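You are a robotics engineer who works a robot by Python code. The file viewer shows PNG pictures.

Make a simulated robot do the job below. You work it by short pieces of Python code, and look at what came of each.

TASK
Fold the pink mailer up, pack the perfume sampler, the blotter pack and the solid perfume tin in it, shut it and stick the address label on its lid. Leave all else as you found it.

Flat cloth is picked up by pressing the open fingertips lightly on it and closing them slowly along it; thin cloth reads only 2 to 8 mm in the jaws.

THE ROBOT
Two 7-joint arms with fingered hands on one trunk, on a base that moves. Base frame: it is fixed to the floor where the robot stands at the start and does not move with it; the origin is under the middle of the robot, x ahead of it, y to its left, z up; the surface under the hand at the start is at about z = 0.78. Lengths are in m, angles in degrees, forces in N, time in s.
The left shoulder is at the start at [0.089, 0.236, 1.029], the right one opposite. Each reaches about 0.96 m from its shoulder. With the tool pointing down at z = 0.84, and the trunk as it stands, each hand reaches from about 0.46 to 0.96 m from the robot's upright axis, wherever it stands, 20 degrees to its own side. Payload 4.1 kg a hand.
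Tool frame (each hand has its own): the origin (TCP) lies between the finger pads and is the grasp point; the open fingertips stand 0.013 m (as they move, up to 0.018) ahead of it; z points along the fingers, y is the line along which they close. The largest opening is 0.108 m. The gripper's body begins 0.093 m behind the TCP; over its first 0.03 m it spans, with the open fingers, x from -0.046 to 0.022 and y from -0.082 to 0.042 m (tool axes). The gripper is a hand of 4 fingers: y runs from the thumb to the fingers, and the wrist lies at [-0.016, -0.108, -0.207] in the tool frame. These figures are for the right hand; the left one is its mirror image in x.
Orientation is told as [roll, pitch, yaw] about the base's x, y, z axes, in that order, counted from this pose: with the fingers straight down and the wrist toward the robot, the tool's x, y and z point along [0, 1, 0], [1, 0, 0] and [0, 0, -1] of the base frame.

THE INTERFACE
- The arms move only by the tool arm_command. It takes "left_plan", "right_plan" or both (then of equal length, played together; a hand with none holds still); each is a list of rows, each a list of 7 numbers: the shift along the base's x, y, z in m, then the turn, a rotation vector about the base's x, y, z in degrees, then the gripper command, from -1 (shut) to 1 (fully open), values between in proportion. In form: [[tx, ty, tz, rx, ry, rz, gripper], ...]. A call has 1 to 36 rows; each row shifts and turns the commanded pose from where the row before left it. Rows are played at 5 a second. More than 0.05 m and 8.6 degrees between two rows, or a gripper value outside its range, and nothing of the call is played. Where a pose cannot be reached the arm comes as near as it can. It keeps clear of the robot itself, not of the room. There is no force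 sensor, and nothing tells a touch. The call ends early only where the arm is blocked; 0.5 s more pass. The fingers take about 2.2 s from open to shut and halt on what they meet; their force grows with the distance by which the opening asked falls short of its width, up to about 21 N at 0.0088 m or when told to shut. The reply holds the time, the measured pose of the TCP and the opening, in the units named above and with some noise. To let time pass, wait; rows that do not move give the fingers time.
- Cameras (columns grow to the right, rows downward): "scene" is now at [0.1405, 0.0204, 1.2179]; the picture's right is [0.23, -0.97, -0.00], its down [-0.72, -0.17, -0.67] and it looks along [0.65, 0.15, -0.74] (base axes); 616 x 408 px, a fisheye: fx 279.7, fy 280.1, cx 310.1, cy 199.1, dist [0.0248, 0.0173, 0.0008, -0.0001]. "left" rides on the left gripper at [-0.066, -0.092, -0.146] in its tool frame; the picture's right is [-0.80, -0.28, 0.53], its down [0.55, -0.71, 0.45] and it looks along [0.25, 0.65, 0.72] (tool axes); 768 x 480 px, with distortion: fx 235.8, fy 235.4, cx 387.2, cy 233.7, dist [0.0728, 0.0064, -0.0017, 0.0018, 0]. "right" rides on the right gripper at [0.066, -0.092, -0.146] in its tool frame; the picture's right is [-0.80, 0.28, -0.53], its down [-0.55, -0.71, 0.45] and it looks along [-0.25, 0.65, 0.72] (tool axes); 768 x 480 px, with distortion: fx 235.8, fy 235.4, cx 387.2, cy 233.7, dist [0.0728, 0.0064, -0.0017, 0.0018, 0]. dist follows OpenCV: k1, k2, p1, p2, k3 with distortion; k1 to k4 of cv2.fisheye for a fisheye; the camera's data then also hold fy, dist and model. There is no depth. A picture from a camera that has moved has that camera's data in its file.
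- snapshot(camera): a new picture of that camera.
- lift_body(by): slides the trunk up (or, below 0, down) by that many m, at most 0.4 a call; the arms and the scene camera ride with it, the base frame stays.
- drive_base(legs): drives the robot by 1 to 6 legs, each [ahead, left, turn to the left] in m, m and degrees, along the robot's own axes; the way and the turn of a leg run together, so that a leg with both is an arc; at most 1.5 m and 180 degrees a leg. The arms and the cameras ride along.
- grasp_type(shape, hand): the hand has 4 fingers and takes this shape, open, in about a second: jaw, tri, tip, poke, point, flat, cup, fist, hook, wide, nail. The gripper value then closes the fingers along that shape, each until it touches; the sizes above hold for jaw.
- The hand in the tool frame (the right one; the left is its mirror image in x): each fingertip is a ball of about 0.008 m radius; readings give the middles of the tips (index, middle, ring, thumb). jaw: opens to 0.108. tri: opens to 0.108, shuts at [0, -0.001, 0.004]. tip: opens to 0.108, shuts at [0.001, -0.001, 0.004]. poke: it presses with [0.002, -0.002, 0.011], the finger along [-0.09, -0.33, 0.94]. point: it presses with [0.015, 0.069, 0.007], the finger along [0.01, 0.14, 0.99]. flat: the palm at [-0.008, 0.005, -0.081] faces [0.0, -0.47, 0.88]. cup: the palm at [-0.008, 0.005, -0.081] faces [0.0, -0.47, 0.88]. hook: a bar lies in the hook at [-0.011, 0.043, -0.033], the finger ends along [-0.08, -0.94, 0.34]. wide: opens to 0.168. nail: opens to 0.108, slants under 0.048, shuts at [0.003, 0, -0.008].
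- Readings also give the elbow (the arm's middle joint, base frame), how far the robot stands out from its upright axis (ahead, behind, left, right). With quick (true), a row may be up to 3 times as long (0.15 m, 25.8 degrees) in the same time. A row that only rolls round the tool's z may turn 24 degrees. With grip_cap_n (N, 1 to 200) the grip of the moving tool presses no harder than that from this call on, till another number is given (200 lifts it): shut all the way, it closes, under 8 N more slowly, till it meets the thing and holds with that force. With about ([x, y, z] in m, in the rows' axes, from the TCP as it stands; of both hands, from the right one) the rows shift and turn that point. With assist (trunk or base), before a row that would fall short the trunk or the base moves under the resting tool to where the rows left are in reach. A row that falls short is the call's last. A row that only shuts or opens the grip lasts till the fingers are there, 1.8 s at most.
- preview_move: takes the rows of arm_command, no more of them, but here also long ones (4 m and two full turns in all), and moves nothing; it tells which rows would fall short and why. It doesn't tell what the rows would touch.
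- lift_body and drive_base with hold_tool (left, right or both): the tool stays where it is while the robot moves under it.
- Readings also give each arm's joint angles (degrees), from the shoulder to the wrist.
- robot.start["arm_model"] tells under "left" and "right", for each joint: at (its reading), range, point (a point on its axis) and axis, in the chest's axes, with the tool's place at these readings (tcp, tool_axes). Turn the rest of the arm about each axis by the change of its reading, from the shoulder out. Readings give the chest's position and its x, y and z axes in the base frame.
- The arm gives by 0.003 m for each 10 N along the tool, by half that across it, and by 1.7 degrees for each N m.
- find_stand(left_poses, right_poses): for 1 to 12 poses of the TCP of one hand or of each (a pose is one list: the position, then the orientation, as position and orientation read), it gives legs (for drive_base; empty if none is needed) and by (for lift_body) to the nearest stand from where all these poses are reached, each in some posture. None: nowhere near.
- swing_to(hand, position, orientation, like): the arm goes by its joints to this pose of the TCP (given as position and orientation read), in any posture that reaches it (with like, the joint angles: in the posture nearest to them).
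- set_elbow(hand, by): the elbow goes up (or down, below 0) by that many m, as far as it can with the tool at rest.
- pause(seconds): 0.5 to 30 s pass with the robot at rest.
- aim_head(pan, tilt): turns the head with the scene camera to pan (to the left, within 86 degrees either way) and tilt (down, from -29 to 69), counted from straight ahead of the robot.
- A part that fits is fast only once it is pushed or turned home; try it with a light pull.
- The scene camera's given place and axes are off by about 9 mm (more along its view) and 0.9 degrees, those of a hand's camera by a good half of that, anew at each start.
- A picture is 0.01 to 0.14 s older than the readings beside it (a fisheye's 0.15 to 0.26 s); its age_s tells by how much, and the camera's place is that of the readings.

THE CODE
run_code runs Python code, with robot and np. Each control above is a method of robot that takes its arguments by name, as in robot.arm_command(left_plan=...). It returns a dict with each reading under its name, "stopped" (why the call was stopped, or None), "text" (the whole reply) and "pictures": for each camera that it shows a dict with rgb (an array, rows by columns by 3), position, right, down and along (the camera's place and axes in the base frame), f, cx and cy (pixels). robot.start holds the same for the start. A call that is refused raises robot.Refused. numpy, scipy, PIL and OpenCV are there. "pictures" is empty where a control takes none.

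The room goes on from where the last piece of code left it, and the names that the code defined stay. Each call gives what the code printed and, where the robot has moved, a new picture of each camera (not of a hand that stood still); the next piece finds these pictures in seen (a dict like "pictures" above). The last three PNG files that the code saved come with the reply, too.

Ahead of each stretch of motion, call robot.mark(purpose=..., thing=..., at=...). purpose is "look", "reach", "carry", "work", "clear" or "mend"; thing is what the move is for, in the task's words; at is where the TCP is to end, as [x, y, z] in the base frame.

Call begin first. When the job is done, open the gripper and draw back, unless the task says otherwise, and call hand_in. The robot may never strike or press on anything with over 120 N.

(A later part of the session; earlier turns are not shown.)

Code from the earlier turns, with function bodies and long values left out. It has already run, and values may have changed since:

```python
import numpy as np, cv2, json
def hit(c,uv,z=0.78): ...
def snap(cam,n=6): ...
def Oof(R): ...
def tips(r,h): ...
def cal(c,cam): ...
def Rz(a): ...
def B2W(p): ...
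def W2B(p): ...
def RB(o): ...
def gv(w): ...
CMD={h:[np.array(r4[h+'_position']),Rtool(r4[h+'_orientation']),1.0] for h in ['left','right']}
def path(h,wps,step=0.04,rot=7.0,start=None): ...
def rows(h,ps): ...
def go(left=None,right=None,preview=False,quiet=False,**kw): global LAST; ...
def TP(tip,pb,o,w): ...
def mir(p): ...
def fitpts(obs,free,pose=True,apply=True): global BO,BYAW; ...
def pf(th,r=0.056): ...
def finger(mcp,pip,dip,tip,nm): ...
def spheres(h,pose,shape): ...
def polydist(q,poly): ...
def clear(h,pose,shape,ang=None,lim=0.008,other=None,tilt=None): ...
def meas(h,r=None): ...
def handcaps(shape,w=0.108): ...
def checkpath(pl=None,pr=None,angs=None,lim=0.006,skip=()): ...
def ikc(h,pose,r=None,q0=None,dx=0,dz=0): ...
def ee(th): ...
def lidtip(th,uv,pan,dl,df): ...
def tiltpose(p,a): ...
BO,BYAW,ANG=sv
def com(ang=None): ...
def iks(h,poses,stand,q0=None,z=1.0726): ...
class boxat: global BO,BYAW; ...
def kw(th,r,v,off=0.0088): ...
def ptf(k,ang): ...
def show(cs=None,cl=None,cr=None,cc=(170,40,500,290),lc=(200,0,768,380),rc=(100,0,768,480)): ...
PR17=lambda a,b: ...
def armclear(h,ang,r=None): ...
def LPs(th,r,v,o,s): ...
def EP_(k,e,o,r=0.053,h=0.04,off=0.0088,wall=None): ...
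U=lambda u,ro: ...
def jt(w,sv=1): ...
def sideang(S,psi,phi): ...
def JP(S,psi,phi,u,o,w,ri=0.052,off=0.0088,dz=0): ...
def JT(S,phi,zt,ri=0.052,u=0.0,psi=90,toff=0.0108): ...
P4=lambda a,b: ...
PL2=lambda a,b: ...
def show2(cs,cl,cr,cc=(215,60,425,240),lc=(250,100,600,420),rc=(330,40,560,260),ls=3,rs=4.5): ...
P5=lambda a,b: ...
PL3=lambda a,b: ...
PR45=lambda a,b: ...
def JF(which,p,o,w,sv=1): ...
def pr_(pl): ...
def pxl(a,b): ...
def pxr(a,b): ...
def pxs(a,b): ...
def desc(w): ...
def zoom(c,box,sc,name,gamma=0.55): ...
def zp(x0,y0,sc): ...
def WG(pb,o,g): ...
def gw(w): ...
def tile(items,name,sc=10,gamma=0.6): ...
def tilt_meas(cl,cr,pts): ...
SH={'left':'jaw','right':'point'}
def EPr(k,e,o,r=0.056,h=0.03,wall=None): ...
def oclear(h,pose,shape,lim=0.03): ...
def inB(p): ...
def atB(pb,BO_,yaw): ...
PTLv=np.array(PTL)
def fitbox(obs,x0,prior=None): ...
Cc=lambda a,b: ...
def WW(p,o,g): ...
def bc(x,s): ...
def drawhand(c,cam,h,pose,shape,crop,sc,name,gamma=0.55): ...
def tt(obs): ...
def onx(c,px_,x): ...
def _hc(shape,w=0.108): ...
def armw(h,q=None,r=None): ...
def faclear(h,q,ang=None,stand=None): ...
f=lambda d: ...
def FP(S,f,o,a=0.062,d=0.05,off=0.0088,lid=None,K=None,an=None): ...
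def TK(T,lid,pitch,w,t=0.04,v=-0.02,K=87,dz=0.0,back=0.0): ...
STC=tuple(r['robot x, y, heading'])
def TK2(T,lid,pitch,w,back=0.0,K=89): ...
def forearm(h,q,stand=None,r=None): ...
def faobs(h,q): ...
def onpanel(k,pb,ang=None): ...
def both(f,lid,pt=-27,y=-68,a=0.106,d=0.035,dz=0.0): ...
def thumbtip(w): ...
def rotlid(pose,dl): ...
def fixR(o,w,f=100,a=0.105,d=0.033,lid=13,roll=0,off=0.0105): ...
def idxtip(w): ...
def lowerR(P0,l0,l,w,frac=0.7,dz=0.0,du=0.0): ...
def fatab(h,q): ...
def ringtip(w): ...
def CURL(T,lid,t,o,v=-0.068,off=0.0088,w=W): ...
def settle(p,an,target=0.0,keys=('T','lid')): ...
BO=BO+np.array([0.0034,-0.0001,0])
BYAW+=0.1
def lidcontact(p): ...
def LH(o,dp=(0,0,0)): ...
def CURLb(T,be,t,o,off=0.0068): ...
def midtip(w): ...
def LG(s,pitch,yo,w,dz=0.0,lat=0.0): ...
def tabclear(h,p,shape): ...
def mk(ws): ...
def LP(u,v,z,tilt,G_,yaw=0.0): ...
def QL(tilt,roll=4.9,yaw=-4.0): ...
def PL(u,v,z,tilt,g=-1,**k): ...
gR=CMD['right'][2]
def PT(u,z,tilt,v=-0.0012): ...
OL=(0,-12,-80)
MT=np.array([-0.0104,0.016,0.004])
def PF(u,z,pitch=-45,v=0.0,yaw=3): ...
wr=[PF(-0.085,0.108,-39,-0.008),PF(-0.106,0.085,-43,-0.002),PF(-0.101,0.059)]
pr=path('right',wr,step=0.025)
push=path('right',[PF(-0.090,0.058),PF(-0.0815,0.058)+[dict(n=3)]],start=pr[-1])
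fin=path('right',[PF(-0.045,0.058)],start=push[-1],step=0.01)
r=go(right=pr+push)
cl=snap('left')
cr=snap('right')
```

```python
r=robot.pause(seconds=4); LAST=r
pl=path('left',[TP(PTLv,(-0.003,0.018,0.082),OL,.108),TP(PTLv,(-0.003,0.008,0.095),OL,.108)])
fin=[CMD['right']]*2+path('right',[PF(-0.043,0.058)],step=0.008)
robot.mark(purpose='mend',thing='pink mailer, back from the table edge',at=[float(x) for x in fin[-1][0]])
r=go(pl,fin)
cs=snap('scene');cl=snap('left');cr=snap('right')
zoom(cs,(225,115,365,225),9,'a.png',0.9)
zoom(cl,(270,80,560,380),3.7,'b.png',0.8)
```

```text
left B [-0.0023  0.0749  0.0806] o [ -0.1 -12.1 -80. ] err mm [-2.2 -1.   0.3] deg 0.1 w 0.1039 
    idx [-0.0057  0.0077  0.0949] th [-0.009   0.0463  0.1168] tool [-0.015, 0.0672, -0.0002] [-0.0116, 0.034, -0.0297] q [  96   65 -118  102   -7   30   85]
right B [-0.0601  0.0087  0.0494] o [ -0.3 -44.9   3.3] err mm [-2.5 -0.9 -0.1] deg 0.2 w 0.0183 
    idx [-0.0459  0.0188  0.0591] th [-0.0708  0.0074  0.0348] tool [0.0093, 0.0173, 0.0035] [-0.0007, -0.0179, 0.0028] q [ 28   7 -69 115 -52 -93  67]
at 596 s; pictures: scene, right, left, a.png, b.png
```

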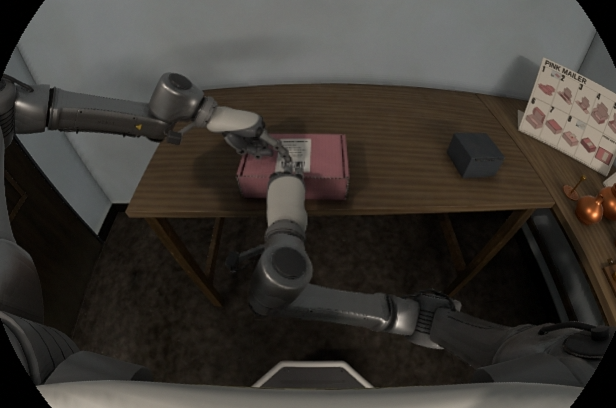

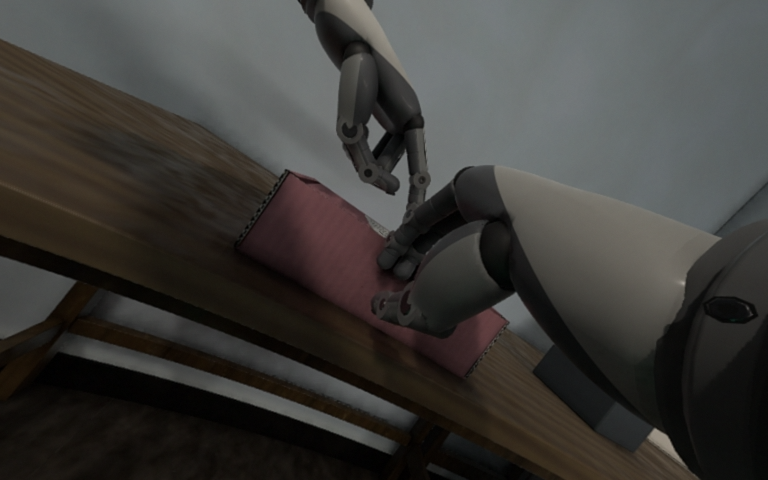

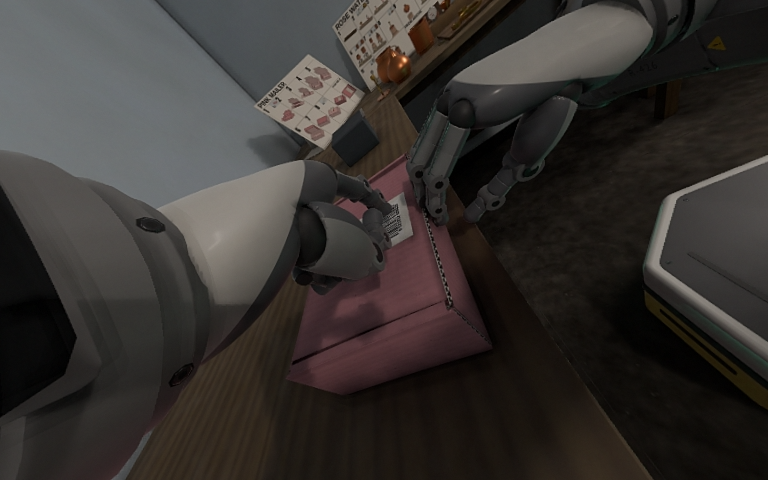

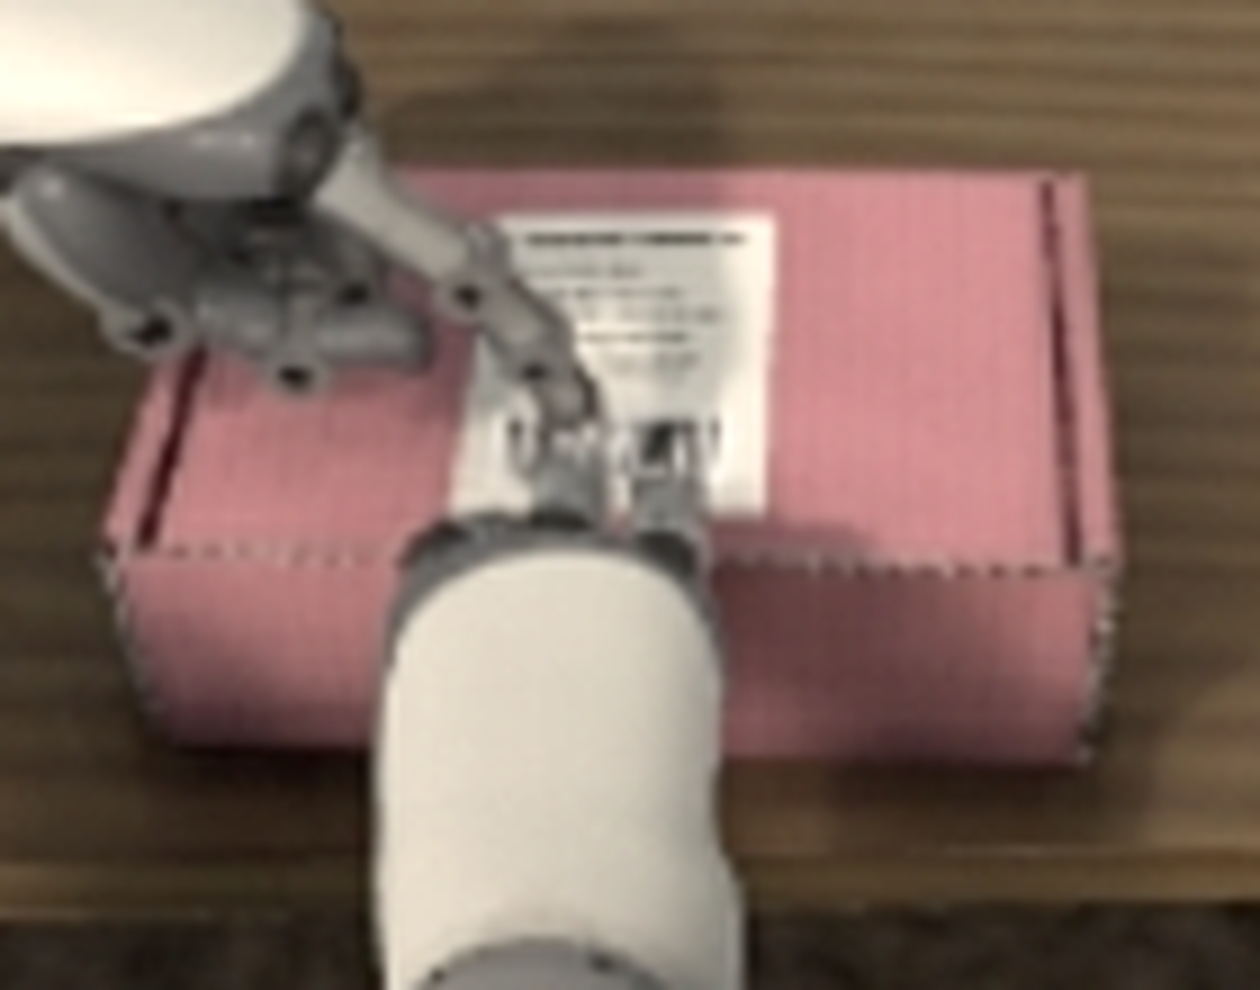

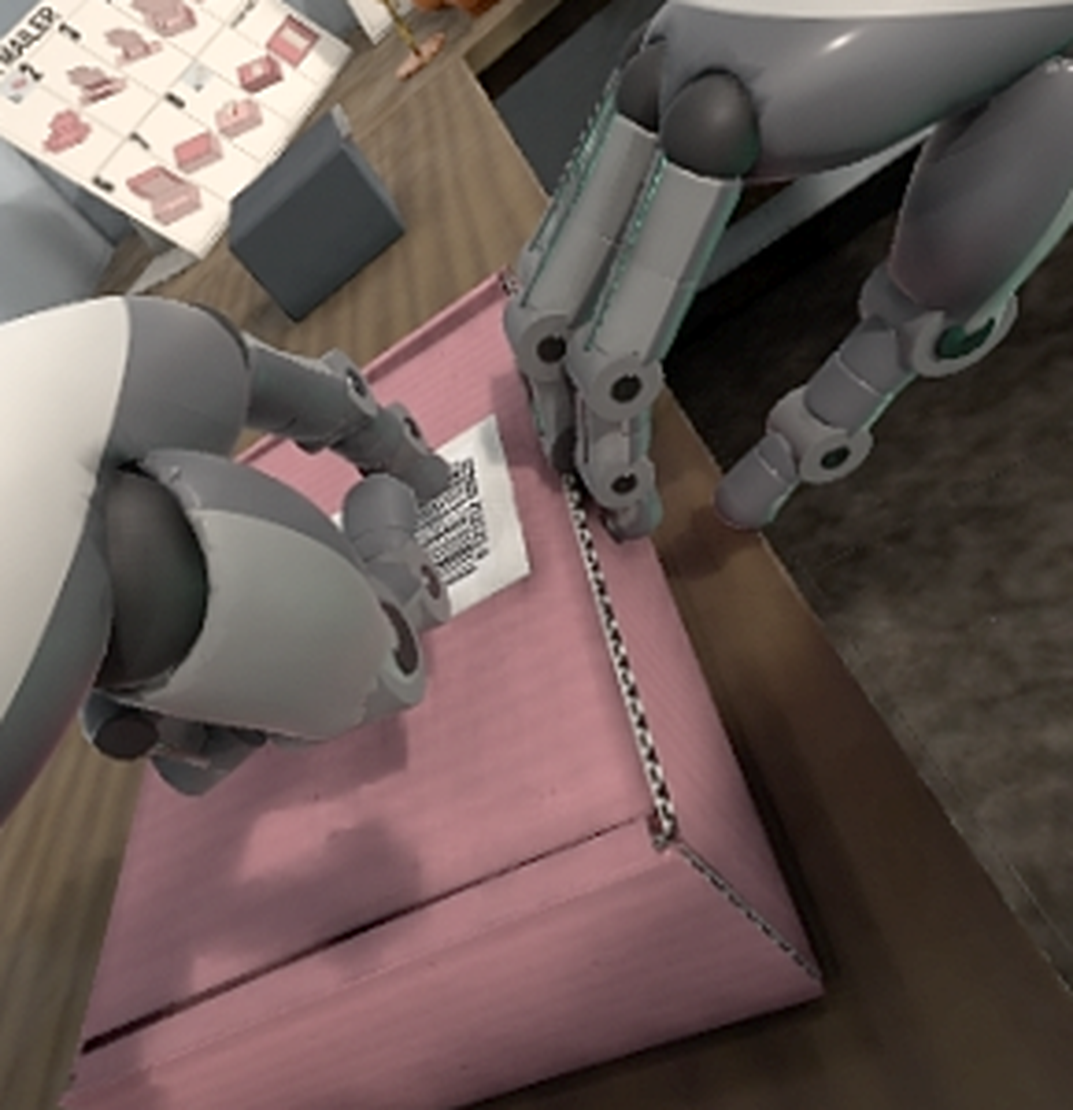

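```python
a=zp(270,80,3.7); b=zp(225,115,9)
ANG.update(F=89.5,K=91,lid=90.5)
obs=[(cs,'scene','base',(-0.0775,-0.1195),b(1088,762)),(cs,'scene','base',(-0.0775,0.1195),b(168,743)),(cs,'scene','lid',(0.1475,-0.108),b(1040,174)),(cs,'scene','F',(-0.1475,-0.118),b(1112,574)),(cs,'scene','F',(-0.1475,0.118),b(113,553)),
(cl,'left','F',(-0.1475,0.118),a(668,836)),(cl,'left','F',(-0.1475,-0.118),a(507,272)),(cl,'left','base',(0.0775,0.1205),(341,395)),(cl,'left','base',(-0.0775,0.1205),a(821,991)),(cl,'left','lid',(0.1475,0.11),a(86,1043))]
fitpts(obs,['K','F']); ANG['lid']=181.6-ANG['K']; print(BO,BYAW)
Cs=cal(cs,'scene'); Cl=cal(cl,'left')
for n,px in [('farL',(499,213)),('farR',(777,212)),('nearR',(764,517)),('nearL',(450,513))]: print(n,W2B(hit(Cs,b(*px),0.8525 if 'far' in n else 0.85)))
for n,px in [('nearR',(496,414)),('nearL',(530,571))]: print(n,W2B(hit(Cl,a(*px),0.85)))
print(W2B(tips(LAST,'left'))[0],W2B(tips(LAST,'right'))[1])
```

```text
shift mm [44.2 -0.8] turn 2.5 {'K': np.float64(93.1), 'F': np.float64(88.0)} res [-1.3 -0.7 -0.8 -0.8 -1.3  0.6 -1.8 -1.  -0.  -0.5  0.4 -0.2  0.   0.4  2.2 -0.9 -1.2 -0.1 -0.2 -0.3]
[0.4348 0.4019 0.78  ] -2.896415209992172
farL [[0.0523 0.0376 0.0725]]
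farR [[ 0.0539 -0.0386  0.0725]]
nearR [[-0.0633 -0.0392  0.07  ]]
nearL [[-0.0636  0.0369  0.07  ]]
nearR [[-0.0626 -0.0388  0.07  ]]
nearL [[-0.063   0.0362  0.07  ]]
[-0.0495  0.0065  0.0949] [-0.0887  0.001   0.0585]
at 596 s; pictures: none, as the robot has not moved
```

```python
def PR(u,v,z): return TP(PTLv,(u,v,z),(0,-10,-82),.108)
R1=PF(-0.115,0.07); R2=[B2W((-0.14,-0.12,0.12)),RB((0,-42,20)),gv(0.07)]; R3=[B2W((-0.13,-0.26,0.15)),RB((0,-36,36)),1.0]
pr=path('right',[R1,R2,R3],step=0.035)
pl=[CMD['left']]+path('left',[PR(-0.043,0.0,0.084),PR(-0.042,0.0,0.0695)+[dict(n=2)]]); pl+=[pl[-1]]*5
pl+=path('left',[PR(-0.041,0,0.086),PR(-0.005,0,0.094),PR(0.035,0,0.086),PR(0.036,0,0.0715)+[dict(n=2)]],start=pl[-1]); pl+=[pl[-1]]*5
checkpath(pl,pr,lim=0.005,skip=('lid:i3',))
for p,q in zip(pr,iks('right',pr,STC)): print(q[0],q[2],fatab('right',q[0]),tabclear('right',p,'jaw'),oclear('right',p,'jaw'))
r=robot.preview_move(right_plan=rows('right',pr)); print(r['text'].split('\n')[0])
```

```text
[ 15   1 -62 118 -58 -81  55] 23 211 (np.str_('t2'), 45) {}
[ 12   2 -59 124 -54 -77  48] 19 221 (np.str_('t2'), 56) {}
[ 11   5 -56 131 -48 -75  42] 12 232 (np.str_('t2'), 67) {}
[ 10   8 -53 137 -41 -75  38] 6 241 (np.str_('t2'), 77) {}
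[ 11  12 -49 142 -32 -76  34] 2 242 (np.str_('t2'), 88) {}
[ 11  17 -44 142 -23 -77  32] 2 226 (np.str_('t2'), 99) {}
[ 11  25 -39 142 -13 -75  34] 2 209 (np.str_('t2'), 103) {}
[ 11  41 -36 142  -4 -69  43] 2 195 (np.str_('t2'), 107) {}
[ 15  64 -39 142  -3 -55  63] 2 195 (np.str_('t2'), 112) {}
[ 21  83 -47 142 -11 -39  84] 2 210 (np.str_('t2'), 116) {}
[ 21  93 -46 142 -19 -25  98] 2 230 (np.str_('t2'), 121) {}
right hand would fall short: row 6, 7, 8, 9, 10, 11 (row 6: joint 4 at its end (1 is at the shoulder); short by 0.029 m and 3.0 degrees; another posture of the arm reaches the last pose; with assist the robot looks for a place from which the rows are in reach)
at 596 s; pictures: scene
```

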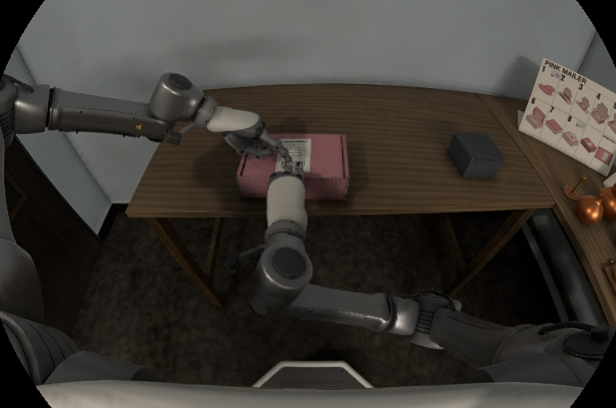

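```python
print(LAST['text'][:1500])
def cand(R1,ends):
    return path('right',[R1]+ends,step=0.03,rot=6)
R1=PF(-0.112,0.074); R1[2]=gR
for ends in ([[B2W((-0.115,-0.08,0.14)),RB((0,-50,3)),0.2],[B2W((-0.08,-0.22,0.19)),RB((0,-55,3)),1.0]],
             [[B2W((-0.11,-0.06,0.13)),RB((0,-45,3)),0.0],[B2W((-0.06,-0.20,0.20)),RB((0,-45,3)),1.0]],
             [[B2W((-0.11,-0.04,0.15)),RB((0,-45,3)),0.0],[B2W((-0.07,-0.17,0.20)),RB((0,-45,3)),1.0]]):
    p=cand(R1,ends)
    r=robot.preview_move(right_plan=rows('right',p)); print(len(p),r['text'][:500])
    checkpath(pl,p)
    print(oclear('right',p[-1],SH['right']))
```

```text
time: 596.1
left_position: [0.3953, 0.4775, 0.8606]
left_orientation: [-0.1, -12.1, -85.4]
left_grip_width: 0.1039
left_shape: point
left_fingertips: [[-0.015, 0.0672, -0.0002], [0.0112, -0.0072, -0.0618], [0.0268, -0.0114, -0.0675], [-0.0116, 0.034, -0.0297]]
left_joint angles: [96.4, 65.4, -118.2, 101.7, -7.4, 29.7, 85.2]
left_elbow: [0.1805, 0.848, 1.1887]
right_position: [0.3315, 0.417, 0.8294]
right_orientation: [-0.3, -44.9, -2.1]
right_grip_width: 0.0183
right_shape: jaw
right_fingertips: [[0.0093, 0.0173, 0.0035], [-0.0091, 0.0171, 0.0042], [-0.0267, 0.0165, -0.0005], [-0.0007, -0.0179, 0.0028]]
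right_joint angles: [28.3, 7.0, -68.7, 114.8, -51.5, -92.9, 66.6]
right_elbow: [0.0665, 0.1199, 0.7352]
left joints allow a turn about the tool's z of: [360.0, -220.0]
right joints allow a turn about the tool's z of: [30.0, -290.0]
trunk travel left (down, up): [-0.575, 0.365]
robot x, y, heading: [-0.1959, 0.3727, -0.9]
stands out: [0.637, 0.289, 0.569, 0.316]
chest position: [-0.19, 0.3706, 1.0692]
chest axes: [[0.9998, -0.0207, -0.0036], [0.0207, 0.9998, -0.0013], [0.0036, 0.0012, 1.0]]
head pan, tilt: [0.0, 48.1]
11 right hand would fall short: row 10, 11 (row 10: joint 4 at its end (1 is at the shoulder); short by 0.011 m and 0.0 degrees; the last pose is in reach with the trunk moved by 0.05 m; with assist the robot looks for a place from which the rows are in reach)
right fingertips at the last pose, as now bent (base frame): [[0.354, 0.195, 0.981], [0.354, 0.177, 0.981], [0.35, 0.159, 0.984], [0.333, 0.185, 0.953]]
2 L {'lid:i3': 0} R {}
3 L {'lid:i3': -7, 'lid:i2': 5} R {}
4 L {'lid:i3': -7, 'lid:i2': 5} R {}
5 L {'lid:i3': -7, 'lid:i2': 5} R {}
6 L {'lid:i3': -7, 'lid:i2': 5} R {}
7 L {'lid:i3': -7, 'lid:i2': 5} R {}
8 L {'lid:i3': -7, 'lid:i2': 5} R {}
13 L {'lid:i3': 0} R {}
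14 L {'lid:i3': -8, 'lid:i2': 5} R {}
15 L {'lid:i3': -8, 'lid:i2': 5} R {}
16 L {'lid:i3': -8, 'lid:i2': 5} R {}
17 L {'lid:i3': -8, 'lid:i2': 5} R {}
18 L {'lid:i3': -8, 'lid:i2': 5} R {}
19 L {'lid:i3': -8, 'lid:i2': 5} R {}
{}
11 every row is in reach
right fingertips at the last pose, as now bent (base frame): [[0.377, 0.214, 0.989], [0.377, 0.196, 0.989], [0.374, 0.178, 0.992], [0.351, 0.204, 0.965]]
2 L {'lid:i3': 0} R {}
3 L {'lid:i3': -7, 'lid:i2': 5} R {}
4 L {'lid:i3': -7, 'lid:i2': 5} R {}
5 L {'lid:i3': -7, 'lid:i2': 5} R {}
6 L {'lid:i3': -7, 'lid:i2': 5} R {}
7 L {'lid:i3': -7, 'lid:i2': 5} R {}
8 L {'lid:i3': -7, 'lid:i2': 5} R {}
13 L {'lid:i3': 0} R {}
14 L {'lid:i3': -8, 'lid:i2': 5} R {}
15 L {'lid:i3': -8, 'lid:i2': 5} R {}
16 L {'lid:i3': -8, 'lid:i2': 5} R {}
17 L {'lid:i3': -8, 'lid:i2': 5} R {}
18 L {'lid:i3': -8, 'lid:i2': 5} R {}
19 L {'lid:i3': -8, 'lid:i2': 5} R {}
{}
10 every row is in reach
right fingertips at the last pose, as now bent (base frame): [[0.368, 0.244, 0.989], [0.368, 0.226, 0.989], [0.365, 0.208, 0.992], [0.343, 0.234, 0.965]]
2 L {'lid:i3': 0} R {}
3 L {'lid:i3': -7, 'lid:i2': 5} R {}
4 L {'lid:i3': -7, 'lid:i2': 5} R {}
5 L {'lid:i3': -7, 'lid:i2': 5} R {}
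6 L {'lid:i3': -7, 'lid:i2': 5} R {}
7 L {'lid:i3': -7, 'lid:i2': 5} R {}
8 L {'lid:i3': -7, 'lid:i2': 5} R {}
13 L {'lid:i3': 0} R {}
14 L {'lid:i3': -8, 'lid:i2': 5} R {}
15 L {'lid:i3': -8, 'lid:i2': 5} R {}
16 L {'lid:i3': -8, 'lid:i2': 5} R {}
17 L {'lid:i3': -8, 'lid:i2': 5} R {}
18 L {'lid:i3': -8, 'lid:i2': 5} R {}
19 L {'lid:i3': -8, 'lid:i2': 5} R {}
{}
at 596 s; pictures: scene
```

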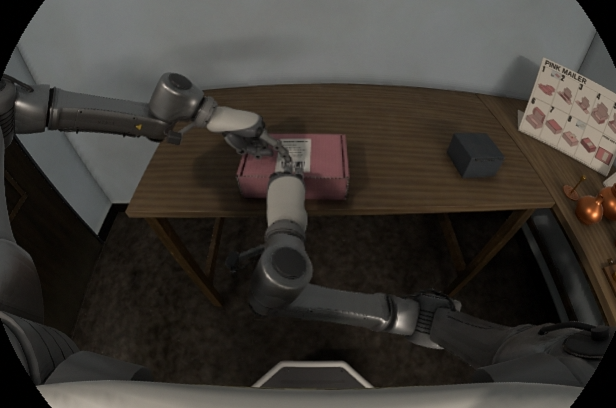

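```python
ends=[[B2W((-0.11,-0.06,0.13)),RB((0,-45,3)),0.0],[B2W((-0.06,-0.20,0.20)),RB((0,-45,3)),1.0]]
pr=cand(R1,ends)
robot.mark(purpose='work',thing='address label on the lid',at=[float(x) for x in pl[-1][0]])
r=go(left=pl,right=pr)
```

```text
left B [0.0407 0.0661 0.0646] o [ -0.2 -11.4 -82.3] err mm [-0.5 -2.2  5.5] deg 1.5 w 0.0001 
    idx [ 0.0347 -0.0017  0.0781] th [0.033  0.0373 0.1005] tool [-0.0151, 0.0677, -0.0001] [-0.0116, 0.034, -0.0297] q [  94   55 -117   82   -3   39   83]
right B [-0.0631 -0.2008  0.2012] o [  0.4 -45.1   2.5] err mm [-3.1 -0.8  1.2] deg 0.4 w 0.1043 
    idx [-0.0175 -0.1903  0.2423] th [-0.1043 -0.2103  0.1571] tool [0.0085, 0.0616, 0.0037] [-0.0077, -0.0606, 0.0016] q [ 24   3 -24 144 -24 -89  19]
at 601 s; pictures: scene, right, left
```

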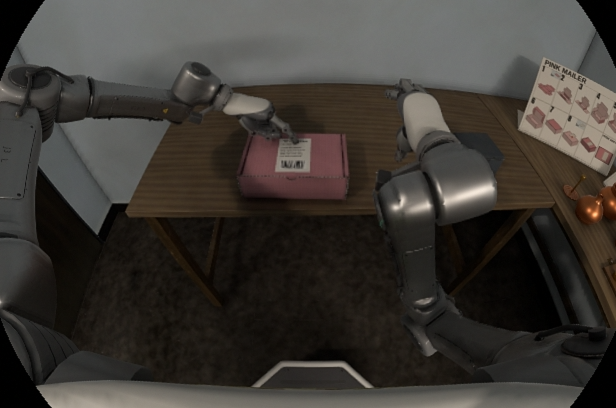

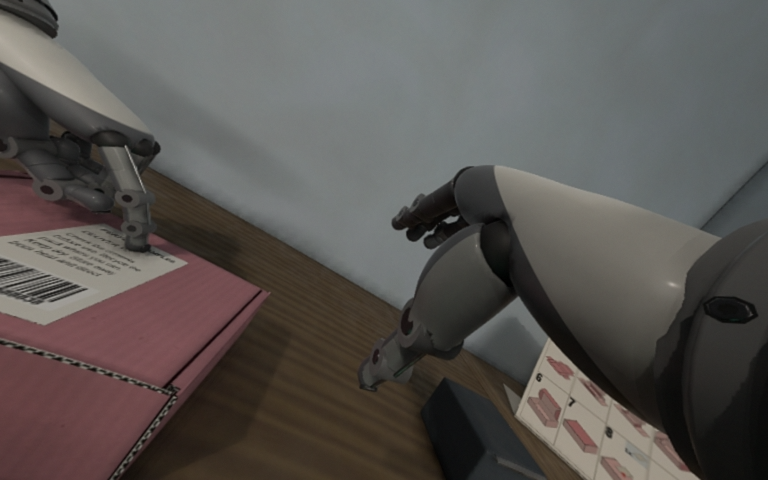

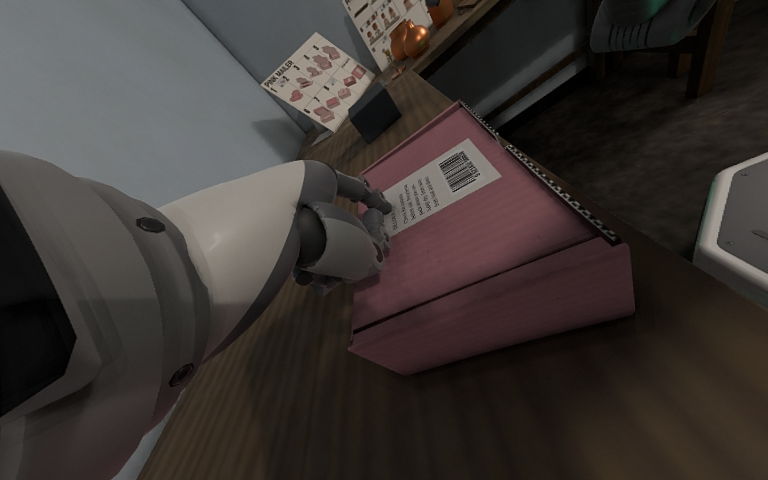

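```python
p=path('left',[PR(0.036,0.0,0.10),TP(PTLv,(0.02,0.08,0.16),(0,-14,-80),.108),TP(PTLv,(0.0,0.17,0.20),(0,-18,-76),.108)],step=0.03,rot=6)
r=robot.preview_move(left_plan=rows('left',p)); print(len(p),r['text'][:300])
checkpath(p,None)
if 'every row' in r['text']:
    robot.mark(purpose='clear',thing='pink mailer',at=[float(x) for x in p[-1][0]])
    r=go(left=p)
```

```text
9 every row is in reach
left fingertips at the last pose, as now bent (base frame): [[0.442, 0.571, 0.98], [0.45, 0.665, 1.015], [0.464, 0.673, 1.019], [0.438, 0.612, 0.997]]
left B [-0.0013  0.2348  0.1793] o [  0.2 -18.4 -76.2] err mm [ 0.  -1.4  0.9] deg 0.5 w 0.104 
    idx [-0.0006  0.169   0.2004] th [-0.0072  0.2097  0.2182] tool [-0.015, 0.0674, 0.0001] [-0.0116, 0.034, -0.0297] q [  99   80 -118   87   -3   53   82]
right B [-0.0626 -0.2008  0.201 ] o [  0.4 -45.1   2.5] err mm [-2.6 -0.8  1. ] deg 0.4 w 0.1043 
    idx [-0.017  -0.1903  0.2421] th [-0.1038 -0.2103  0.1569] tool [0.0085, 0.0616, 0.0037] [-0.0077, -0.0606, 0.0016] q [ 24   3 -24 144 -24 -89  19]
at 603 s; pictures: scene, left
```

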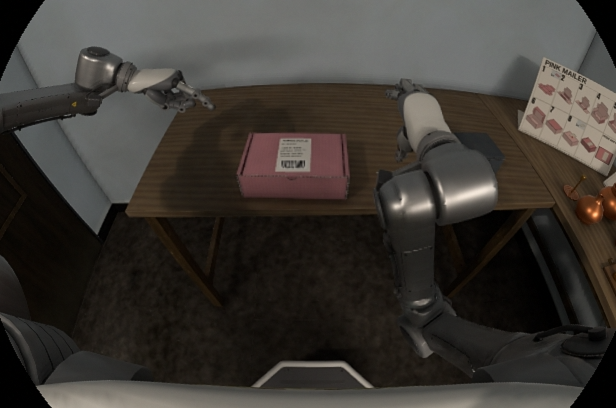

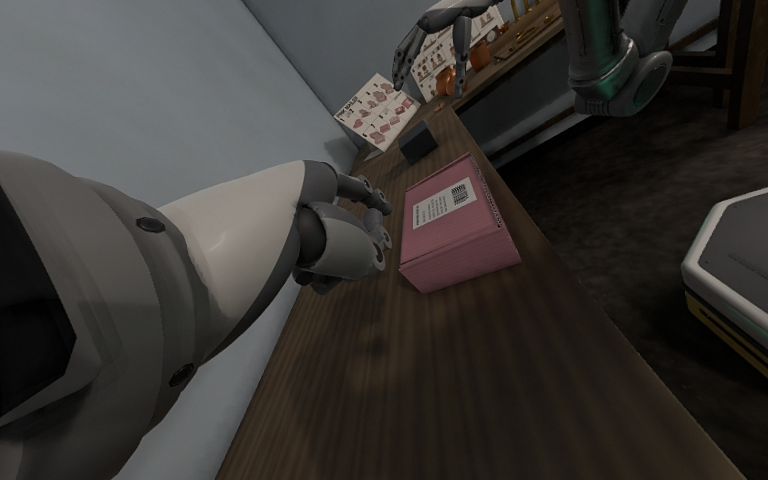

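```python
cs=snap('scene'); cl=snap('left'); cr=snap('right')
zoom(cs,(220,115,370,215),6,'s.png',1.0)
zoom(cl,(380,140,540,300),5,'l.png',1.0)
zoom(cr,(0,150,320,480),3,'r.png',1.0)
```

```text
at 603 s; pictures: s.png, l.png, r.png
```

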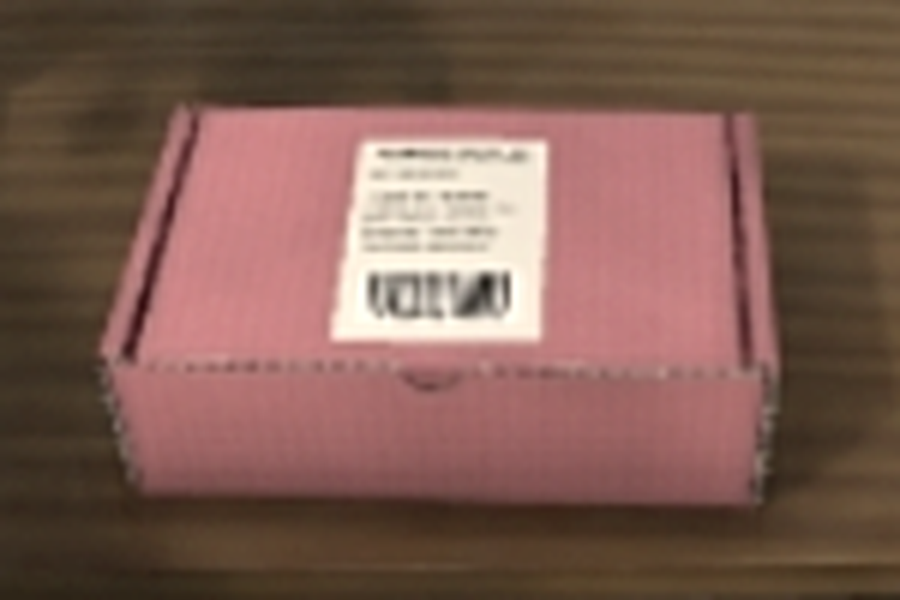

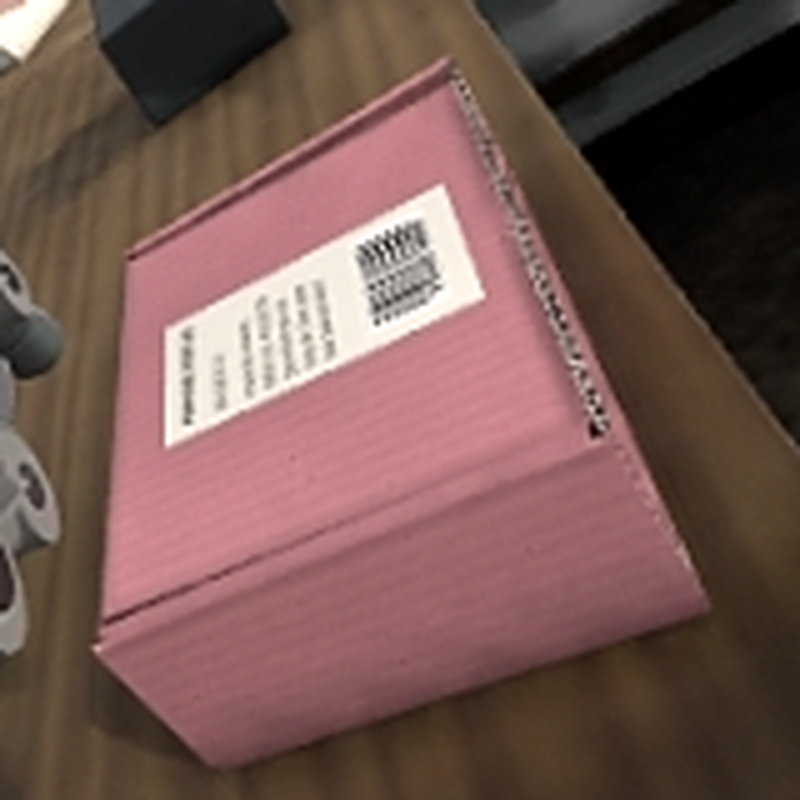

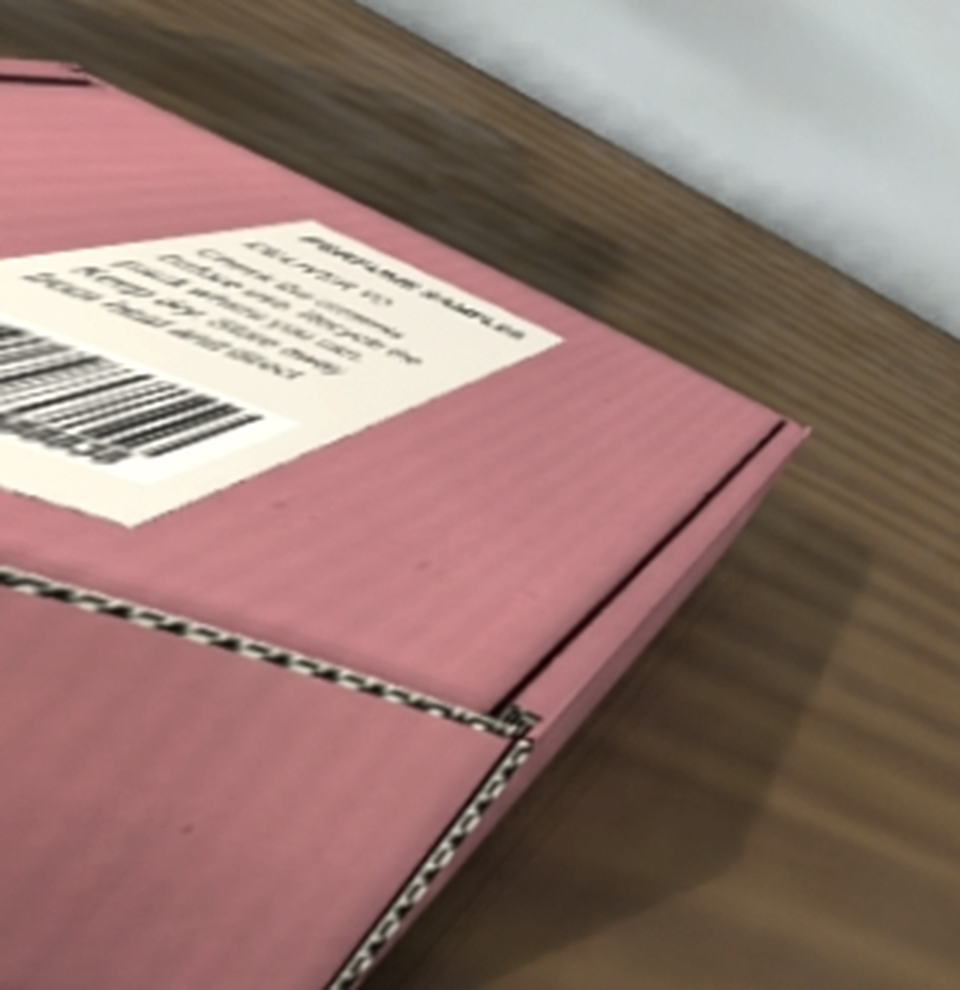

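Request:
hand_in()

```text
Handed in.
```

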